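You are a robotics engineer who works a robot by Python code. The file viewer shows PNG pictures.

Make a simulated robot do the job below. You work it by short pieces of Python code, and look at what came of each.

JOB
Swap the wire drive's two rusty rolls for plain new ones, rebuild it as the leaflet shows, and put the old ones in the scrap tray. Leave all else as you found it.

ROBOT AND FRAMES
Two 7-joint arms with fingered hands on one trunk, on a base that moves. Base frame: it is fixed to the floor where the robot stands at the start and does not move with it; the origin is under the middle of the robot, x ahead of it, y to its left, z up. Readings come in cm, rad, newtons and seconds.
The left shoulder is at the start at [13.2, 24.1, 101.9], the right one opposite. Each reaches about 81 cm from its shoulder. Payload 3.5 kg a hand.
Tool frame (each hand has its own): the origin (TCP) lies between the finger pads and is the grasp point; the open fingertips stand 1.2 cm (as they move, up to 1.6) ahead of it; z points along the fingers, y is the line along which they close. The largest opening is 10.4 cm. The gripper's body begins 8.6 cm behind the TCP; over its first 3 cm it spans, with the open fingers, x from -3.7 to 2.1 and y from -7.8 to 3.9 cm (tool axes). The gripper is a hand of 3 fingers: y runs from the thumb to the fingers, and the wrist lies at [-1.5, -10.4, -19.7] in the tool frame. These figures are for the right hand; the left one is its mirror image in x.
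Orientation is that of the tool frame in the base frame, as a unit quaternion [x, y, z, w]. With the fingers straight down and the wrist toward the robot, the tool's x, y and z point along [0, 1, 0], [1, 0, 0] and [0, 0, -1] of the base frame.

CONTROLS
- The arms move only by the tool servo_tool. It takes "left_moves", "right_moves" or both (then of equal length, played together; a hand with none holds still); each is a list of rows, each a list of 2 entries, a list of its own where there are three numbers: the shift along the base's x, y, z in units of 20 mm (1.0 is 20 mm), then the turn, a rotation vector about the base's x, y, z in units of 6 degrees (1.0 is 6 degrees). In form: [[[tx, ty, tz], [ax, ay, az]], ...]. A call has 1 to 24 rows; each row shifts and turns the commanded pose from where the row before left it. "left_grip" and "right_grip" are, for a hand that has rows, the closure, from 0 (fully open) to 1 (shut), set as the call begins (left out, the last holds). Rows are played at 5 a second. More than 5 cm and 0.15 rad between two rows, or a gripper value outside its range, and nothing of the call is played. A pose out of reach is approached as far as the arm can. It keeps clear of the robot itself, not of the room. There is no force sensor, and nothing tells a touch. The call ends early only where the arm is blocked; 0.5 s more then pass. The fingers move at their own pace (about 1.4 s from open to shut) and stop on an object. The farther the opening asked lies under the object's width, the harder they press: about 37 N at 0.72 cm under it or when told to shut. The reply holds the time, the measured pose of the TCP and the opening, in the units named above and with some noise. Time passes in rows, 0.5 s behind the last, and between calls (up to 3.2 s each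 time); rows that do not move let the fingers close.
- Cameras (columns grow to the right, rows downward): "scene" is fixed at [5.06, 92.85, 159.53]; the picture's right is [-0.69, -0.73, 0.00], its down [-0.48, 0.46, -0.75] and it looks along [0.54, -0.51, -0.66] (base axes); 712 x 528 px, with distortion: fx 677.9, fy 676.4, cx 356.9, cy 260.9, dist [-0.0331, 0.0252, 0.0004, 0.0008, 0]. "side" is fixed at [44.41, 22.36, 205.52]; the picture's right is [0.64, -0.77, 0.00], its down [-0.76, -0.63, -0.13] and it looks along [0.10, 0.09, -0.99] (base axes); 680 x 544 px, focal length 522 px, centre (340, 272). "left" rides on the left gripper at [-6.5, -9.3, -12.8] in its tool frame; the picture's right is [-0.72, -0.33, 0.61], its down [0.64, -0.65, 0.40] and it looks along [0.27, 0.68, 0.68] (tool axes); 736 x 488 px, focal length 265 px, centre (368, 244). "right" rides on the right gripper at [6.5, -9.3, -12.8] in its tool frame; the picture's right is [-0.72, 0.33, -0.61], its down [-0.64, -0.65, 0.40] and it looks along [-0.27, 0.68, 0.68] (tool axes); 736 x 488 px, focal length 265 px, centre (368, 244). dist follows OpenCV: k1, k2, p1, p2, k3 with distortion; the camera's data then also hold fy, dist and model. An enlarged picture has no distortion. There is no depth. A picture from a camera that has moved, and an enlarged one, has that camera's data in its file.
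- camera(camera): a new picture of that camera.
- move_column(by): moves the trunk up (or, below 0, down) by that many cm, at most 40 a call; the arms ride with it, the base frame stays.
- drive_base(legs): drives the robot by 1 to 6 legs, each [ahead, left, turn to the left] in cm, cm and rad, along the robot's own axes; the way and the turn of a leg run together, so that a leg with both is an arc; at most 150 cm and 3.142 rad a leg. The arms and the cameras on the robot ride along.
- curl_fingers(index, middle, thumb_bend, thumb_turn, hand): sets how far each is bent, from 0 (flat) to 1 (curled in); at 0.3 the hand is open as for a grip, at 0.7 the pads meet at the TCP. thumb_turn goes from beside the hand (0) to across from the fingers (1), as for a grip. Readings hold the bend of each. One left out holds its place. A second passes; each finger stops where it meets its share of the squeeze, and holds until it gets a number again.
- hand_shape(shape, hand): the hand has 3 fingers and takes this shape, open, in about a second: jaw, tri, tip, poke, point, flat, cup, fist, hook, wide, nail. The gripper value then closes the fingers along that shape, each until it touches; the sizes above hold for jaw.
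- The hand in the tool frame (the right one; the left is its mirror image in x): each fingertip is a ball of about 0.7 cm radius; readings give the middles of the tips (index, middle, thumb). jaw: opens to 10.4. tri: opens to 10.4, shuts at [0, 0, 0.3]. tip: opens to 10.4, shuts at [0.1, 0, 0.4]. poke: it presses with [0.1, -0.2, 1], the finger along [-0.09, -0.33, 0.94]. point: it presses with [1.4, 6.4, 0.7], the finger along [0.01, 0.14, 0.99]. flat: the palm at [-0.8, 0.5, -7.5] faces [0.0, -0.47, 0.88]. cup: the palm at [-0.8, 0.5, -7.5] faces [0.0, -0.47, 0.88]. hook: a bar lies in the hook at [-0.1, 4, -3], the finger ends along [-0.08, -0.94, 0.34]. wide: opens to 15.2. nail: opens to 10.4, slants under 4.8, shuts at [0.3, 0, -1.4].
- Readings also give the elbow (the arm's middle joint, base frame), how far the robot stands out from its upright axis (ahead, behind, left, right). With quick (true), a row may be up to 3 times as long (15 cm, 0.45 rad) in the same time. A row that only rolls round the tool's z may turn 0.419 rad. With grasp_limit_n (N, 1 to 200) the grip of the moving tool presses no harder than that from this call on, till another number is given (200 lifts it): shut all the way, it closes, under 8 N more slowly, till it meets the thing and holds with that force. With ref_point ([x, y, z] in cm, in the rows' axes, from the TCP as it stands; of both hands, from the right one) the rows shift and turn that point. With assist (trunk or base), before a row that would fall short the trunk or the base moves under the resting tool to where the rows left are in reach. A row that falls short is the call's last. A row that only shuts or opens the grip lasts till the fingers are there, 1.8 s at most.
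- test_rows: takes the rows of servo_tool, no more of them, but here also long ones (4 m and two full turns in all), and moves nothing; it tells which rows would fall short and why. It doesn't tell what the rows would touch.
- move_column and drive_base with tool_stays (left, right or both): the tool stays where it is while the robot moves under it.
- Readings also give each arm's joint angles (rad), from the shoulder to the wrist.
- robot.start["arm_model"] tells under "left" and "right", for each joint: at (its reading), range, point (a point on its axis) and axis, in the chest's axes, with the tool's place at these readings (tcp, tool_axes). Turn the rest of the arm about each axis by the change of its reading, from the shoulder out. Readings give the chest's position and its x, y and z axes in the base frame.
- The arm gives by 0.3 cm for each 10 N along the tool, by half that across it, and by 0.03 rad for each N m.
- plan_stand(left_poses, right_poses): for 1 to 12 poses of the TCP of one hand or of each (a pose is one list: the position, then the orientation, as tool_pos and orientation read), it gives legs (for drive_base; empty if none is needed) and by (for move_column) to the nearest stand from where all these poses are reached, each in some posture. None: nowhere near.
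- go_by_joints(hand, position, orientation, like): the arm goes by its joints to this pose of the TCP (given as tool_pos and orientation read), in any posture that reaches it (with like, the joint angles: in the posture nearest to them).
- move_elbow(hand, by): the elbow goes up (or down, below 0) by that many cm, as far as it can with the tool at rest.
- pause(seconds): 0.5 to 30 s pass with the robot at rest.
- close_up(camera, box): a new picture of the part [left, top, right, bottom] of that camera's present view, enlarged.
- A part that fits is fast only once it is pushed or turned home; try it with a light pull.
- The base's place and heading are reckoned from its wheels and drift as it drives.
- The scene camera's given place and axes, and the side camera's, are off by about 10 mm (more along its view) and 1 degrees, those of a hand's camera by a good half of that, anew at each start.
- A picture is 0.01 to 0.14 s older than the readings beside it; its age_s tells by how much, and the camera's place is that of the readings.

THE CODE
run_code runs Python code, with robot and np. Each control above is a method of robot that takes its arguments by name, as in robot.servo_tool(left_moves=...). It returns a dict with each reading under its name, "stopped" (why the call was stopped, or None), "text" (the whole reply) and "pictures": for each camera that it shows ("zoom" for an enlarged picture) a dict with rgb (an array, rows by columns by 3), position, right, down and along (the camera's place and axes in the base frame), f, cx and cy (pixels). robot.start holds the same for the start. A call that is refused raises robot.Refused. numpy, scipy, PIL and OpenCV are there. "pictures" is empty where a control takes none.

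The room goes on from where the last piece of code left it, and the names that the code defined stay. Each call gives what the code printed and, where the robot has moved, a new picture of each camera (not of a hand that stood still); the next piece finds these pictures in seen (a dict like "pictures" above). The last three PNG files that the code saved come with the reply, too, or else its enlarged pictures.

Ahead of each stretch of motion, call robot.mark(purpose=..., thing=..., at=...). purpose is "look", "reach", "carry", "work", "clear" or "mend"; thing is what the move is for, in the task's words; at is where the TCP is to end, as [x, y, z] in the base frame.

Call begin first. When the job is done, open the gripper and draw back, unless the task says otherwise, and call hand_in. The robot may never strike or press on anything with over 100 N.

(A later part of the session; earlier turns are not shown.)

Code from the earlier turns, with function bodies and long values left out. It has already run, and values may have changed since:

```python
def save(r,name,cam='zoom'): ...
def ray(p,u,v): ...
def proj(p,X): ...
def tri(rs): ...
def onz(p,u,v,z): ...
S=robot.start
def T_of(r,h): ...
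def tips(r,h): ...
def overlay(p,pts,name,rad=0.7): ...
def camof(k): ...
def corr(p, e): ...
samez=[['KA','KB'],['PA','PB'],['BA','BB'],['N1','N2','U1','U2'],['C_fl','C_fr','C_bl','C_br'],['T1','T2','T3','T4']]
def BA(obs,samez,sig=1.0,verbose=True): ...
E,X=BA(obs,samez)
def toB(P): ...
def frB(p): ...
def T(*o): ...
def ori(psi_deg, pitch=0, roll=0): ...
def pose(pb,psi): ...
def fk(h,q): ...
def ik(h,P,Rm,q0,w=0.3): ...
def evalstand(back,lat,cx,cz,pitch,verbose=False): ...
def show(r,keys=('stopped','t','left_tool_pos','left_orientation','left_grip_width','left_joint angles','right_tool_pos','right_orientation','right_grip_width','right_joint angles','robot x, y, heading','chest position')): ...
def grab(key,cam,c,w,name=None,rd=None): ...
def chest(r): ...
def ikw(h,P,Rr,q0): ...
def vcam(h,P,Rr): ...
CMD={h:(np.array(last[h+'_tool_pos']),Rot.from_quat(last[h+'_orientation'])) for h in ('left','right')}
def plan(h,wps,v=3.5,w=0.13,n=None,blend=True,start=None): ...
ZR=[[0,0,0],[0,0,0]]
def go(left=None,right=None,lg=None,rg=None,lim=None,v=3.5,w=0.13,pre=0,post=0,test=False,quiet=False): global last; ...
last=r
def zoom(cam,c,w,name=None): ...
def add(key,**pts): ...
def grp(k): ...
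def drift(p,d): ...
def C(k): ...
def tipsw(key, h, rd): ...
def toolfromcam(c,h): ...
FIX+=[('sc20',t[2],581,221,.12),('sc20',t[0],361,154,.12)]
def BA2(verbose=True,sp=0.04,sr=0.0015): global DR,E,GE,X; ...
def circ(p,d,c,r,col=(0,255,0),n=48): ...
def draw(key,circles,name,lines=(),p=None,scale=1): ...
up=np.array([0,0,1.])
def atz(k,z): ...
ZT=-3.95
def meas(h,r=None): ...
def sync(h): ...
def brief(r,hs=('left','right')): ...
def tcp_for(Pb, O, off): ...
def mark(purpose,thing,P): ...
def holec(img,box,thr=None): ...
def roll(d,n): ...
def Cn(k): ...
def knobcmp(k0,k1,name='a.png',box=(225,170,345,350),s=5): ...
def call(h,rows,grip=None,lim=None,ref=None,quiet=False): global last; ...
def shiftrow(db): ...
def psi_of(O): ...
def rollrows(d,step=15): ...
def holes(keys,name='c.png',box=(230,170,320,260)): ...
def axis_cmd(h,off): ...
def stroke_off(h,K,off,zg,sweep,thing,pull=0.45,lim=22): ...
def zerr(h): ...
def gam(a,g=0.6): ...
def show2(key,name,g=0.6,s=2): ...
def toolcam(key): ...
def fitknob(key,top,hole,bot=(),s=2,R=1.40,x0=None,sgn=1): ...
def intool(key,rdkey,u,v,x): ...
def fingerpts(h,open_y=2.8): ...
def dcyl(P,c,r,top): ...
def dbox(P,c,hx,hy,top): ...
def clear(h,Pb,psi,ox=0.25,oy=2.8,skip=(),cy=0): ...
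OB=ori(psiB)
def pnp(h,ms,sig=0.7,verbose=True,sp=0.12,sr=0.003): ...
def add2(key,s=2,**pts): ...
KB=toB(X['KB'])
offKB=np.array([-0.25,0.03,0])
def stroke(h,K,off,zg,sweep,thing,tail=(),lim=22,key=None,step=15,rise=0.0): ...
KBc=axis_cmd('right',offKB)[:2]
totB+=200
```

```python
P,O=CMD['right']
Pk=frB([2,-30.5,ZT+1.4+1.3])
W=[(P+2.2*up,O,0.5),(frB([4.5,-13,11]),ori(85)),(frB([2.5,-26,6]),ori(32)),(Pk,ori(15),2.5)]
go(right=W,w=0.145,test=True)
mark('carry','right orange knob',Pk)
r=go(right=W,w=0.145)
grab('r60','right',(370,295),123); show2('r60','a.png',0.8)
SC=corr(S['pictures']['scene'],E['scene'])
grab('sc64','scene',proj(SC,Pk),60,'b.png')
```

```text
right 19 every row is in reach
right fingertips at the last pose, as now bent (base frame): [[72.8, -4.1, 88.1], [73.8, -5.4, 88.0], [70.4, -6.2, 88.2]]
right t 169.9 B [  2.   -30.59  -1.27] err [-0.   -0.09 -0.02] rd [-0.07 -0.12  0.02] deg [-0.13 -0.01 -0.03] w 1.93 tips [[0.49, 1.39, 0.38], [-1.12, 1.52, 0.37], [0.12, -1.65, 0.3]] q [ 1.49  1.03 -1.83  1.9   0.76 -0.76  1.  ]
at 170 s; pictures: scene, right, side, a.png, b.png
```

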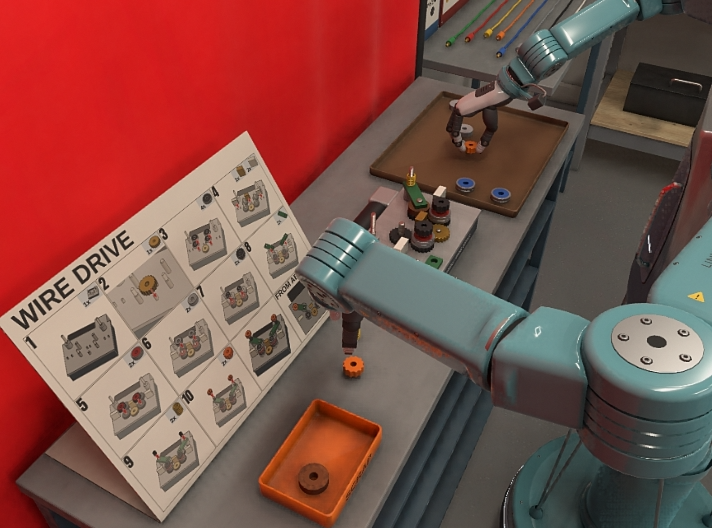

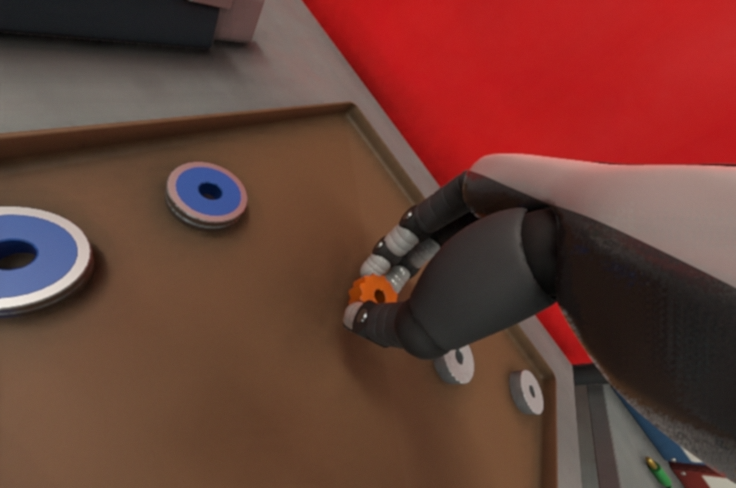

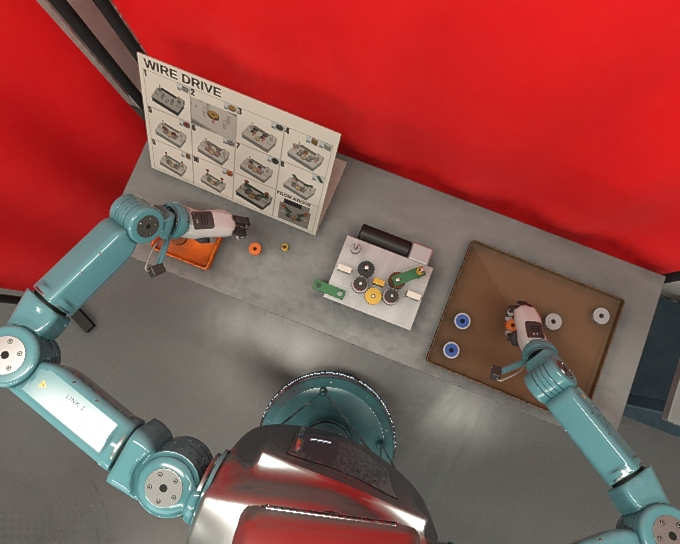

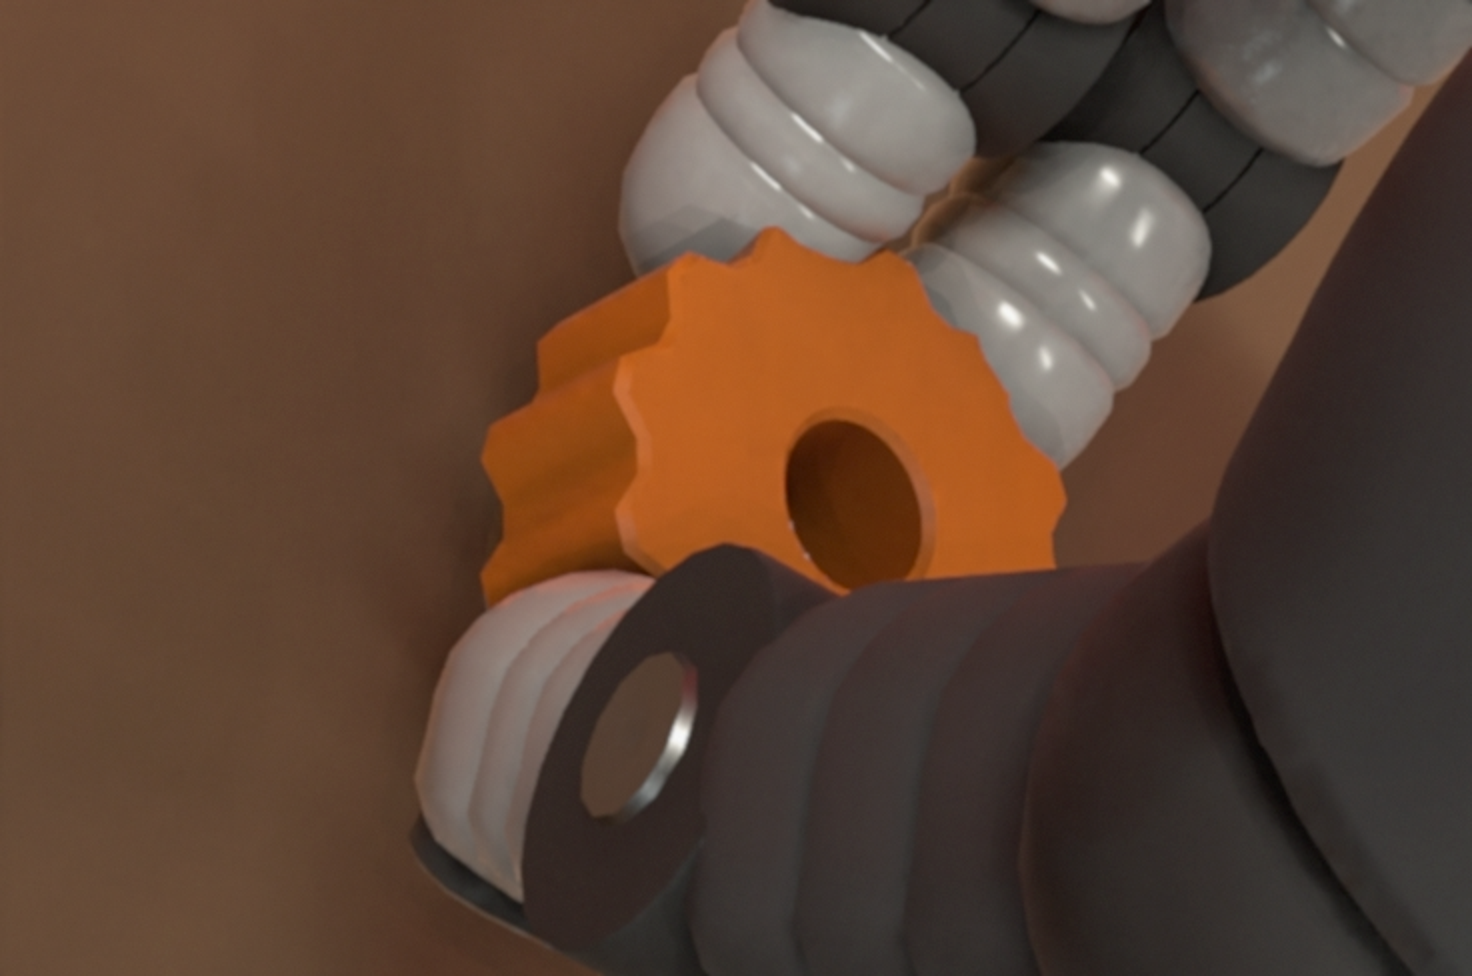

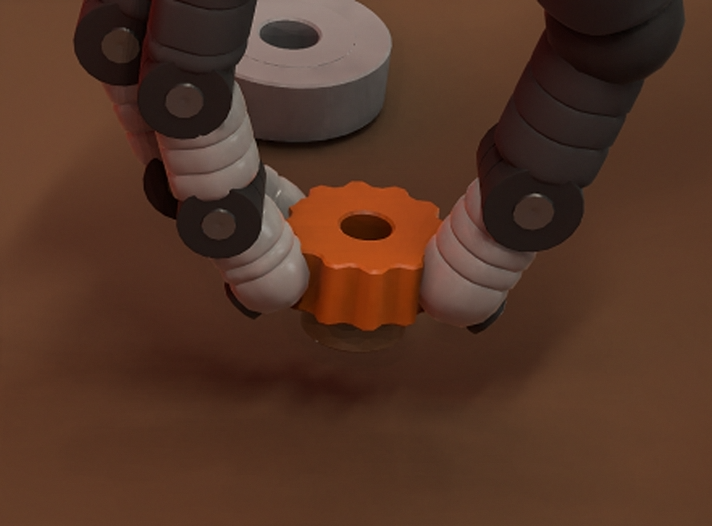

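```python
Pt,e=tri([ray(Cn('r60'),858/2,505/2),ray(Cn('sc64'),366,225)]); P,O=meas('right')
print('top',toB(Pt).round(2),np.round(e,2),'in tool',O.inv().apply(Pt-P).round(2))
dz=toB(Pt)[2]-1.95-ZT+0.02; print(dz); assert 0.9<dz<1.7
P,O=CMD['right']
mark('carry','right orange knob',P-dz*up)
r=go(right=[(P-(dz-0.4)*up,O,0.5),(P-dz*up,O,0.2)]); relKB=CMD['right']
mark('clear','right orange knob',P+3*up)
r=go(right=[],rg=0.62,post=1)
grab('r61','right',(370,295),123); show2('r61','a.png',0.8)
grab('sc65','scene',proj(SC,Pk),60,'b.png')
grab('r62','right',(480,380),160); show2('r62','c.png',0.8)
```

```text
top [  1.97 -30.9   -0.74] [0.08 0.08] in tool [-0.3  -0.11 -0.53]
1.2779270413522323
right t 170.9 B [  2.01 -30.5   -2.5 ] err [ 0.01 -0.    0.02] rd [-0.06 -0.03  0.04] deg [-0.1  -0.17  0.07] w 1.93 tips [[0.49, 1.39, 0.38], [-1.12, 1.52, 0.37], [0.11, -1.72, 0.26]] q [ 1.46  1.02 -1.83  1.88  0.72 -0.74  1.01]
right t 172.2 B [  2.   -30.52  -2.55] err [ 0.   -0.02 -0.02] rd [-0.07 -0.06 -0.  ] deg [-0.13 -0.13  0.05] w 3.9 tips [[0.6, 2.75, 0.49], [-1.12, 2.61, 0.47], [0.02, -2.77, 0.29]] q [ 1.46  1.02 -1.83  1.88  0.72 -0.74  1.01]
at 172 s; pictures: scene, right, side, a.png, b.png, c.png
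```

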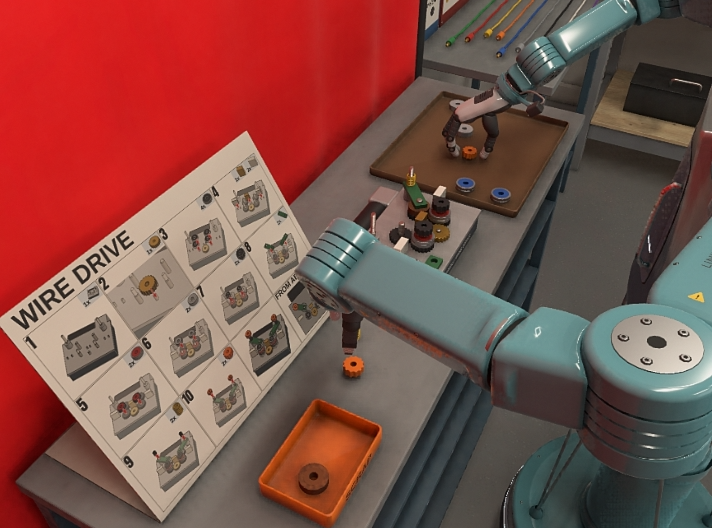

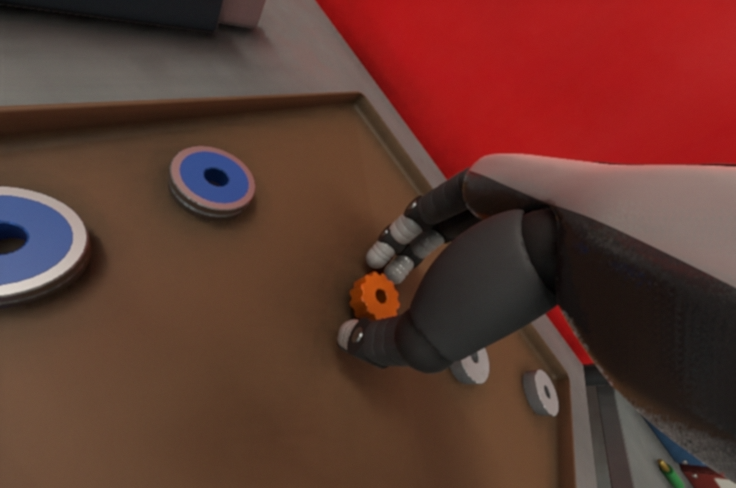

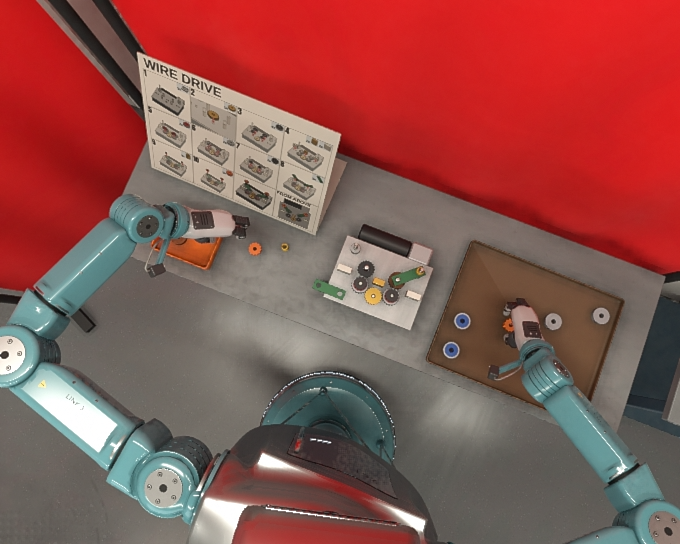

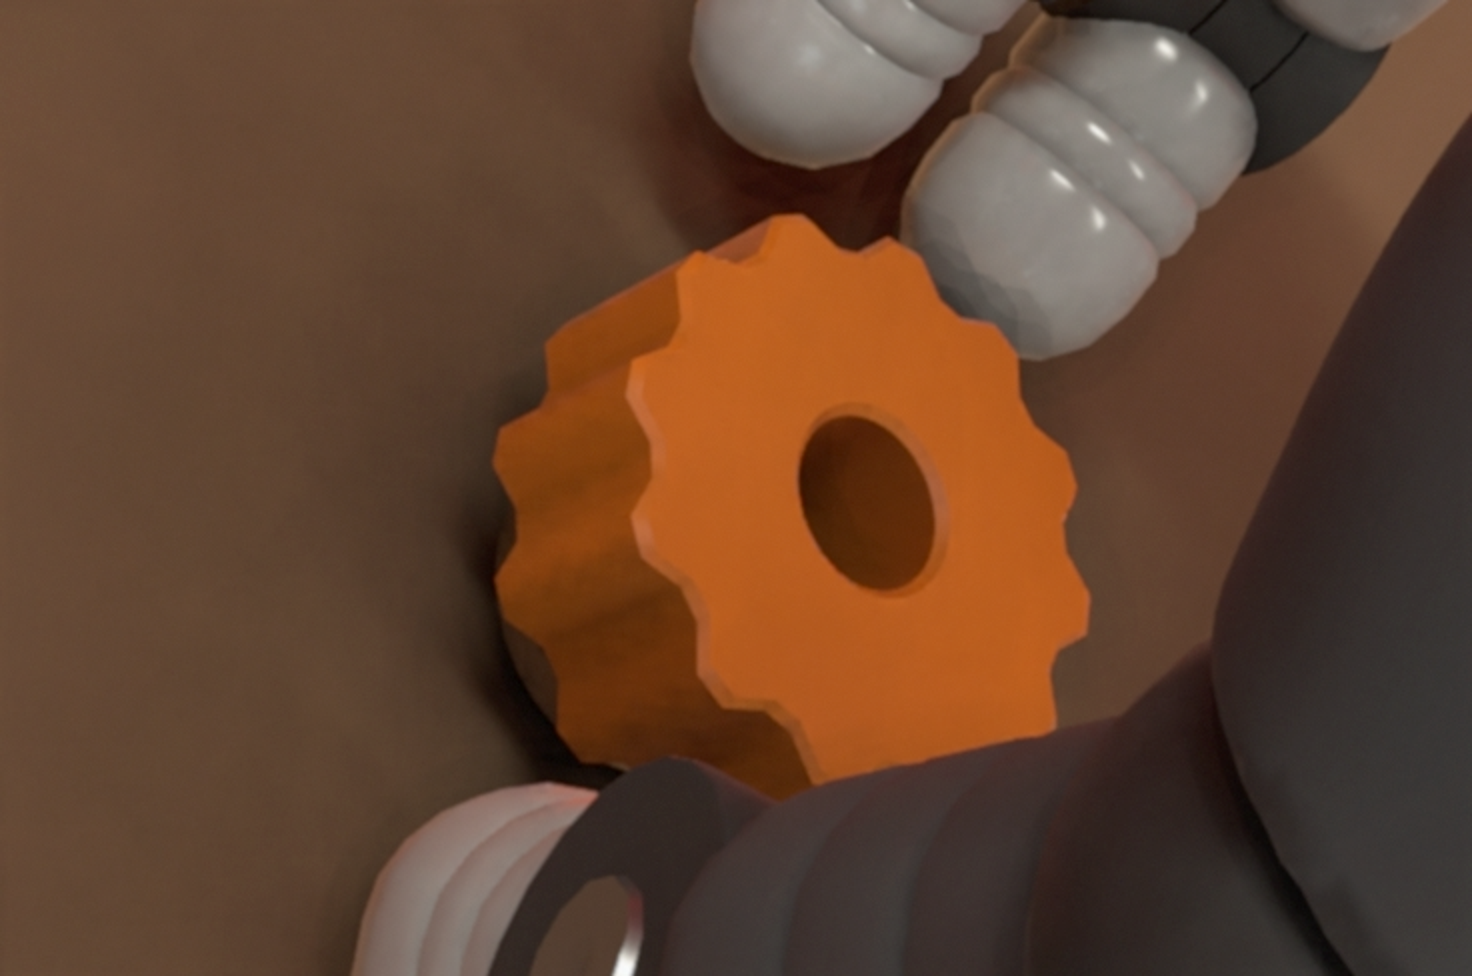

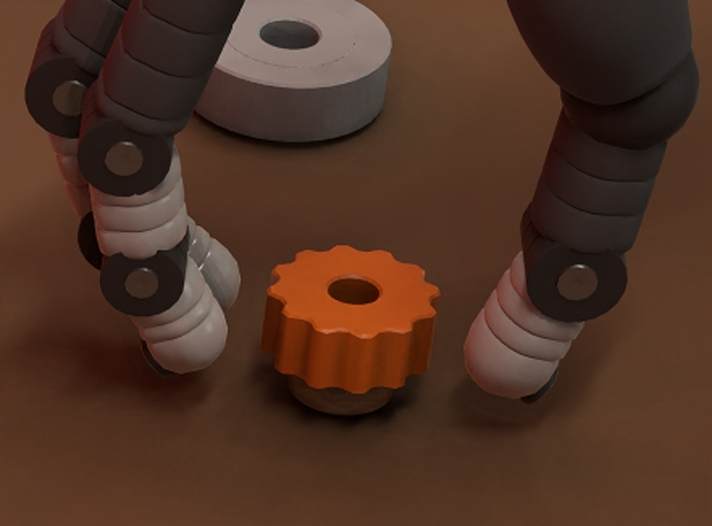

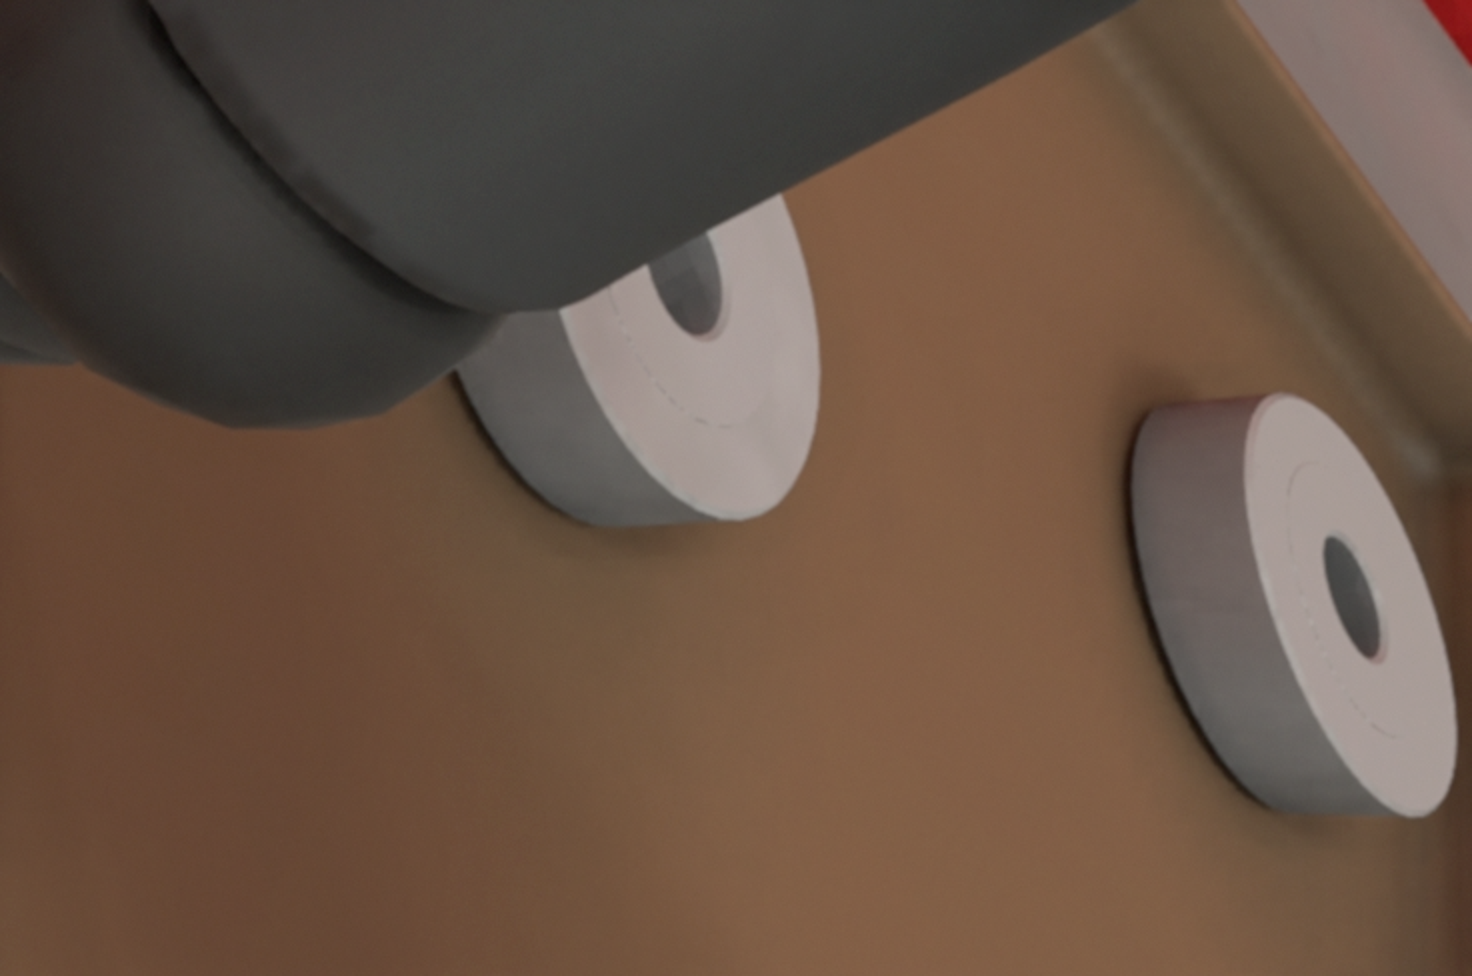

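```python
Pt,e=tri([ray(Cn('r61'),873/2,500/2),ray(Cn('sc65'),353,290)]); parkKB=toB(Pt); print('parkKB',parkKB.round(2),np.round(e,2))
add('r31',N1=(232,228),N2=(527,386)); add2('r62',N2=(1355,597)); add('sc65',N1=(289,34)); add('r30',KB=(544,282),PB=(372,268),PA=(277,102),BB=(219,237),BA=(109,42))
grab('sd65','side',(400,275),113)
sync('right'); P,O=CMD['right']
gSB=tcp_for([KB[0],KB[1],4.17],OB,[-0.3,-0.15,0.35])
W=[(P+3*up,O,1.5),(frB([3.5,-19,8]),ori(28)),(gSB+5*up,OB),(gSB,OB,1.3)]
mark('reach','right spring',gSB)
r=go(right=W,rg=0.64)
grab('r63','right',(300,250),260); show2('r63','a.png',0.8)
grab('sc66','scene',(412,185),80,'b.png'); show2('sd65','c.png',0.9)
```

```text
parkKB [  2.04 -30.87  -2.01] [0.07 0.07]
right t 175.4 B [ 4.87 -7.14  4.52] err [ 0.05 -0.09  0.  ] rd [-0.13 -0.05  0.27] deg [ 0.21  0.05 -0.19] w 3.86 tips [[0.6, 2.62, 0.4], [-1.04, 2.51, 0.37], [0.07, -2.69, 0.27]] q [ 1.61  0.43 -1.77  1.62  1.09 -0.8   0.7 ]
at 175 s; pictures: scene, right, side, a.png, b.png, c.png
```

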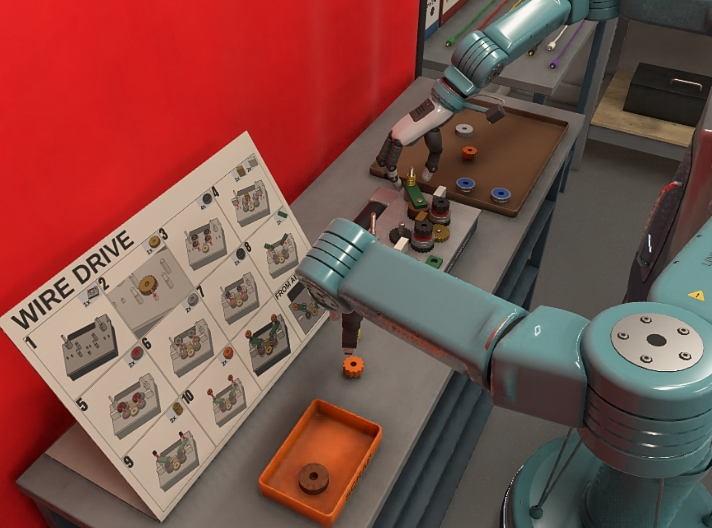

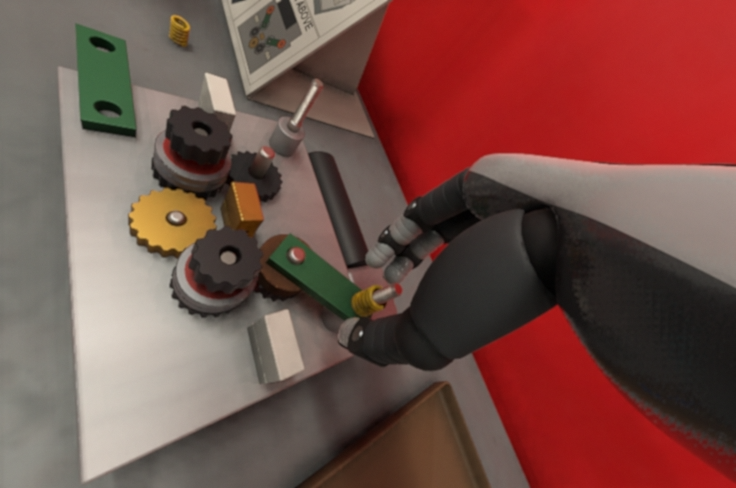

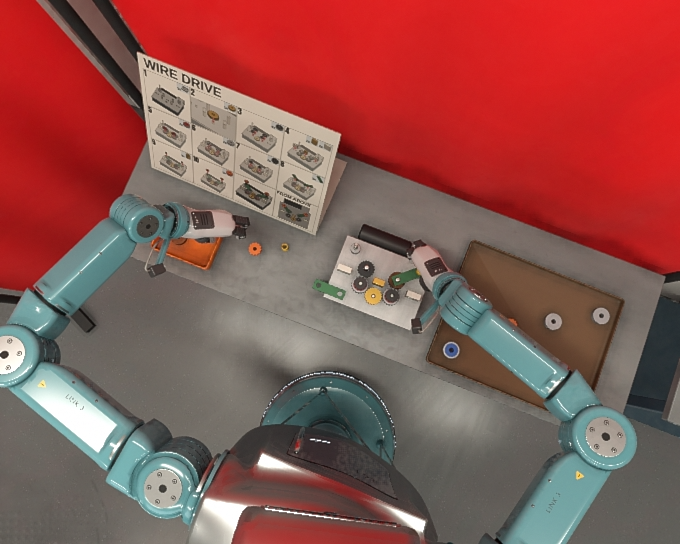

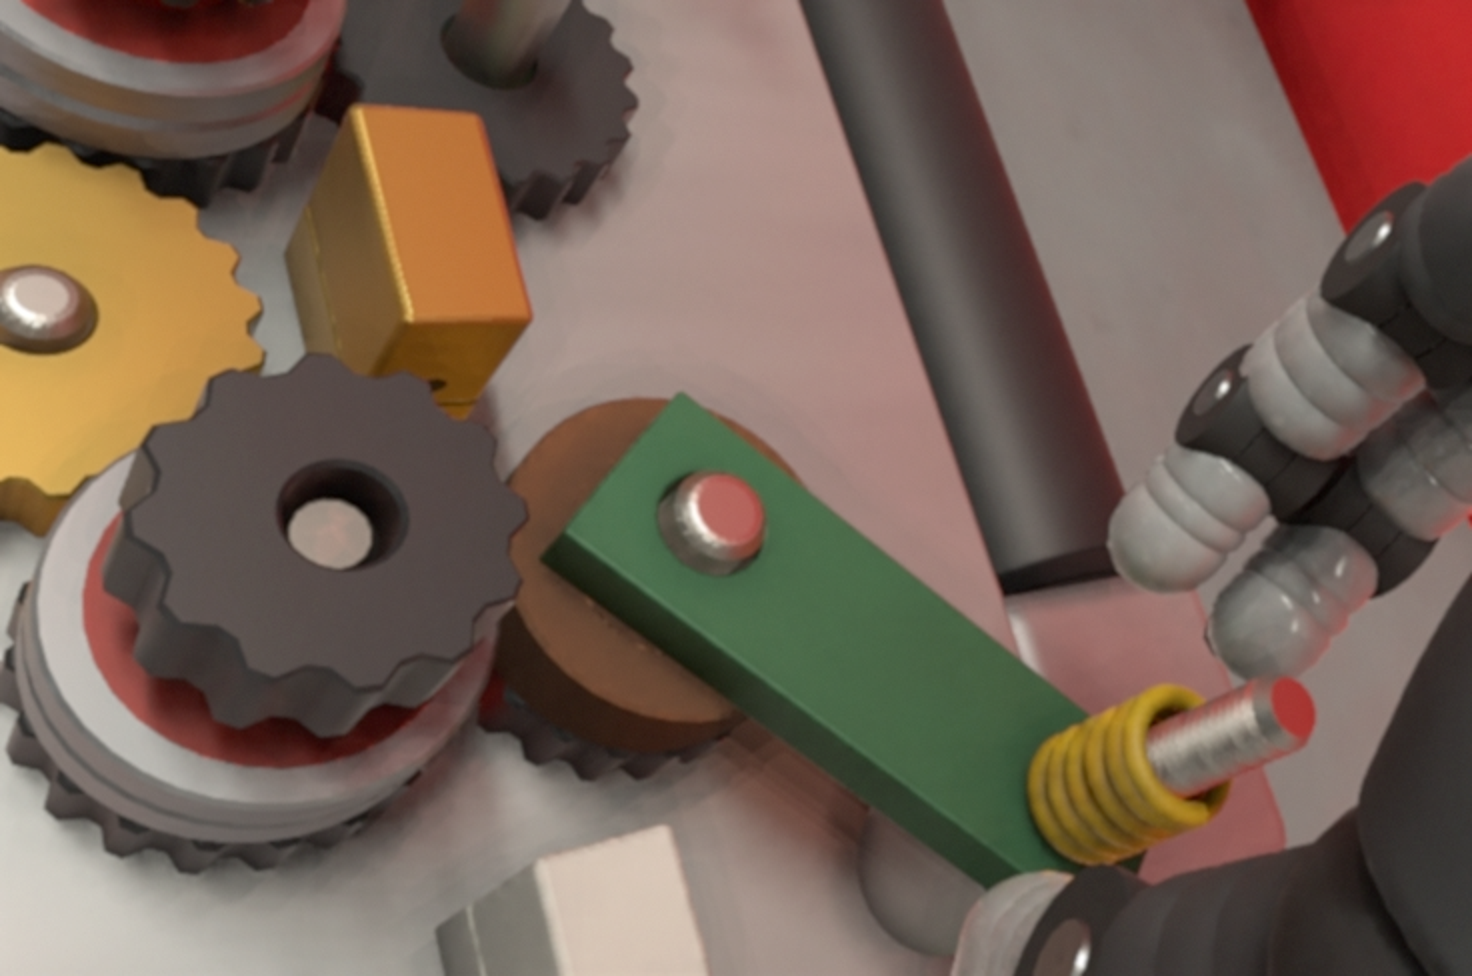

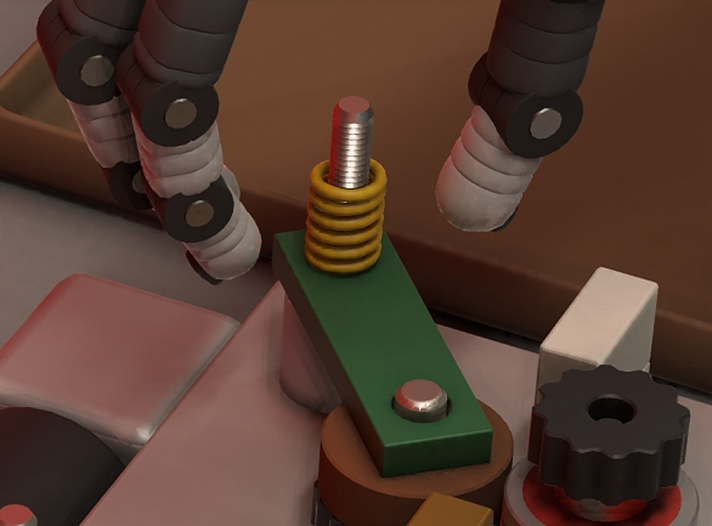

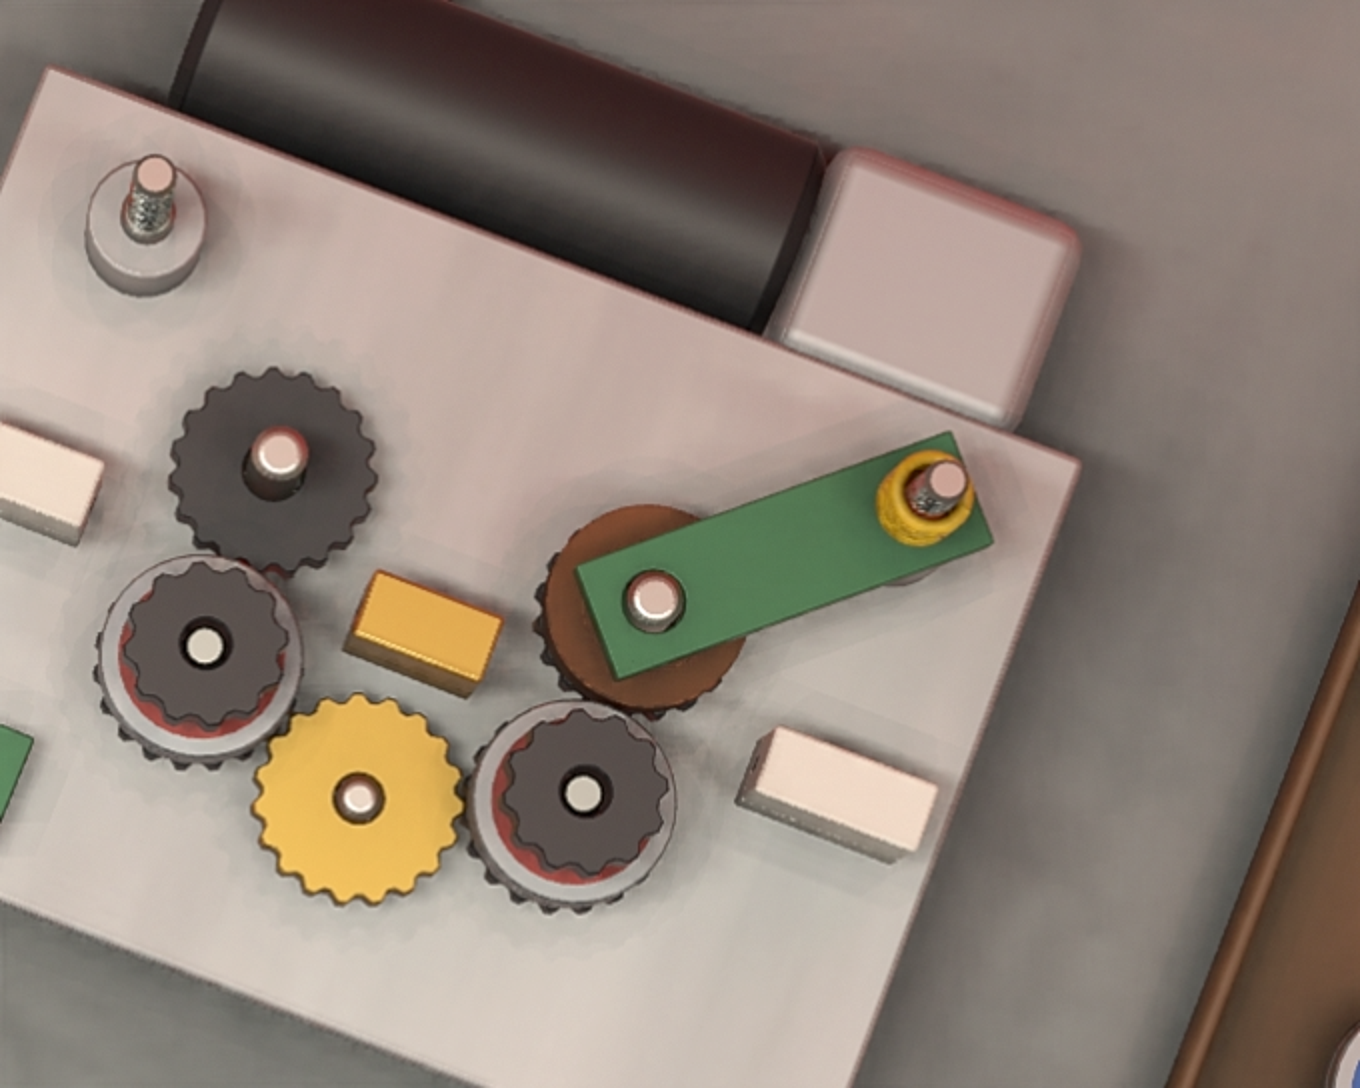

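```python
add2('r63',SB=(1292,711),PB=(731,508),BB=(343,515),G=(40,293))
add('sc66',SB=(353,103),PB=(422,390),BB=(611,408))
add2('sd65',SA=(155,174),SB=(946,479),PA=(281,451),PB=(655,598),G=(358,797))
t=tipsw('r63','right',last); FIX+=[('r63',t[0],1165/2,537/2,.07),('r63',t[1],1268/2,627/2,.07)]
samez.append(['SA','SB'])
BA2(sp=0.09,sr=0.003)
Pp,Op,cm=pnp('right',[('r63','SB',(1292,711),2),('r63','PB',(731,508),2),('r63','BB',(343,515),2),('r63','G',(40,293),2)])
print(Op.inv().apply(X['SB']-Pp).round(2))
```

```text
cost 85.3 271 drift [ 0.324 -0.218 -0.005]
scene [-1.16 -0.33  0.01] [0.39 1.57 0.87] sd [0.21 0.14 0.26]
side [ 0.96 -0.22  1.23] [-0.16  0.14  0.65] sd [0.33 0.37 0.23]
left [ 0.46  0.08 -0.41] [-0.48  0.31 -0.18] sd [0.05 0.05 0.08]
right [-0.42  0.45  1.24] [ 0.29 -0.3   0.19] sd [0.05 0.05 0.07]
left [ 28.13  27.88 128.38] [-0.05  0.01 -0.02] [-0.04 -0.03 -0.01]
left [ 34.19  38.69 128.36] [ 0.01 -0.02  0.01] [ 0.08 -0.04 -0.07]
left [ 42.76  42.4  100.42] [ 0.04 -0.01 -0.03] [0.04 0.04 0.07]
left [ 42.96  35.98 115.06] [ 0.08 -0.02  0.05] [-0.11  0.   -0.05]
left [ 51.56  33.02 106.86] [-0.02  0.06 -0.03] [-0.04  0.07 -0.03]
left [ 51.69  29.16 105.47] [ 0.08  0.05 -0.  ] [-0.09  0.17  0.06]
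left [ 51.89  29.36 106.92] [ 0.05  0.01 -0.  ] [-0.01  0.05 -0.02]
right [ 38.     4.   130.66] [ 0.05  0.   -0.01] [0.06 0.13 0.07]
right [ 50.95  18.8  130.63] [0.06 0.01 0.05] [ 0.16 -0.    0.05]
right [ 53.59   6.28 114.78] [ 0.02 -0.01  0.07] [-0.12  0.14  0.05]
right [ 57.14  13.44 107.05] [ 0.02 -0.06 -0.04] [ 0.01 -0.   -0.17]
right [60.47 -4.74 99.94] [ 0.02  0.   -0.01] [-0.01  0.04 -0.01]
right [ 60.61  -3.13 116.4 ] [ 0.04 -0.02 -0.05] [0.08 0.01 0.07]
right [ 69.37  29.21 109.12] [ 0.07 -0.04 -0.02] [ 0.03  0.08 -0.08]
right [ 69.39  29.21 109.12] [ 0.11 -0.    0.  ] [0.06 0.06 0.02]
KA [4.96 7.34 6.98] [0.05 0.04 0.05] []
KB [ 4.97 -7.42  6.96] [0.05 0.04 0.05] []
PA [1.7  3.56 3.27] [0.05 0.04 0.05] [('sc1', [-1.1, -2.3])]
PB [ 1.69 -3.63  3.28] [0.05 0.04 0.05] [('sc1', [-0.1, -2.1])]
BA [-2.13  3.57  4.16] [0.05 0.04 0.05] []
BB [-2.12 -3.63  4.15] [0.05 0.04 0.05] []
G [-3.36 -0.03  1.22] [0.05 0.04 0.06] []
N1 [  6.53 -39.9   -2.94] [0.1  0.09 0.08] []
N2 [ 11.67 -49.53  -2.94] [0.13 0.11 0.08] []
U1 [ -0.86 -20.78  -2.93] [0.07 0.06 0.08] []
U2 [ -7.85 -20.68  -2.94] [0.07 0.06 0.08] []
C_fl [-7.31 10.15 -0.13] [0.06 0.06 0.07] []
C_fr [ -7.3  -10.27  -0.12] [0.06 0.06 0.07] []
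C_bl [ 7.43 10.13 -0.11] [0.07 0.05 0.07] []
C_br [  7.42 -10.22  -0.11] [0.06 0.05 0.06] []
T1 [-1.55 37.03 -1.79] [0.15 0.13 0.17] []
T2 [-10.84  36.82  -1.8 ] [0.14 0.14 0.17] []
T3 [-10.96  50.41  -1.79] [0.15 0.14 0.17] [('sd4', [1.6, 2.8])]
T4 [-1.61 50.5  -1.79] [0.16 0.14 0.17] []
SA [4.98 7.33 6.51] [0.05 0.04 0.05] []
SB [ 4.99 -7.44  6.51] [0.05 0.04 0.05] []
pnp [ 4.86 -7.1   4.6 ] shift [-0.01  0.04  0.08] [-0.21 -0.02  0.1 ] sd [0.01 0.01 0.02] res [ 0.9 -0.4 -1.6  0.4  0.3 -0.3  0.3  0.3] vs cmd [ 0.04 -0.05  0.08] [ 0.    0.03 -0.09]
[-0.34 -0.12 -1.92]
at 175 s; pictures: none, as the robot has not moved
```

```python
cen=np.mean([X[k] for k in ['C_fl','C_fr','C_bl','C_br']],0); print(cen)
KA=toB(X['SA']); KB=toB(X['SB']); PA=toB(X['PA']); PB=toB(X['PB']); ZT=toB(X['N1'])[2]-1.2
SC=corr(S['pictures']['scene'],E['scene'])
print(KA.round(2),KB.round(2),PA.round(2),PB.round(2),round(ZT,2),toB(Pp).round(2))
CMD['right']=(Pp,Op); P,O=CMD['right']; P=P-0.15*up
mark('reach','right spring',P)
r=go(right=[(P,OB)],rg=1.0,lim=8,post=4)
grab('r64','right',(370,295),123); show2('r64','c.png',0.8)
hS=toB(P)[2]-3.08
Ps=frB([5,-23.5,ZT+hS+0.9])
W=[(P+4.3*up,OB,0.72),(frB([5,-15,8]),OB),(Ps+3*up,OB),(Ps,OB,1.5)]
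mark('carry','right spring',Ps)
r=go(right=W,pre=1)
grab('r65','right',(370,295),123); show2('r65','a.png',0.8)
grab('sc67','scene',proj(SC,Ps),60,'b.png')
```

```text
[60.77357433 23.28189899 89.50469864]
[4.92 7.38 6.63] [ 4.93 -7.39  6.63] [1.64 3.61 3.38] [ 1.63 -3.58  3.39] -4.02 [ 4.8  -7.05  4.72]
right t 176.9 B [ 4.78 -7.22  4.5 ] err [-0.03 -0.16 -0.07] rd [-0.04  0.01  0.01] deg [ 0.2   0.01 -0.04] w 1.02 tips [[0.55, 1.14, 0.34], [-1.11, 1.11, 0.41], [0.02, -1.47, 0.31]] q [ 1.61  0.43 -1.77  1.62  1.09 -0.8   0.7 ]
right t 180.4 B [  5.08 -23.47  -1.72] err [ 0.08  0.03 -0.08] rd [-0.   -0.06  0.08] deg [ 0.14  0.04 -0.03] w 0.62 tips [[0.57, 0.43, 0.31], [-1.19, 0.87, 0.36], [0.0, -1.21, 0.21]] q [ 1.52  0.82 -1.85  1.64  1.25 -0.56  0.28]
at 180 s; pictures: scene, right, side, c.png, a.png, b.png
```

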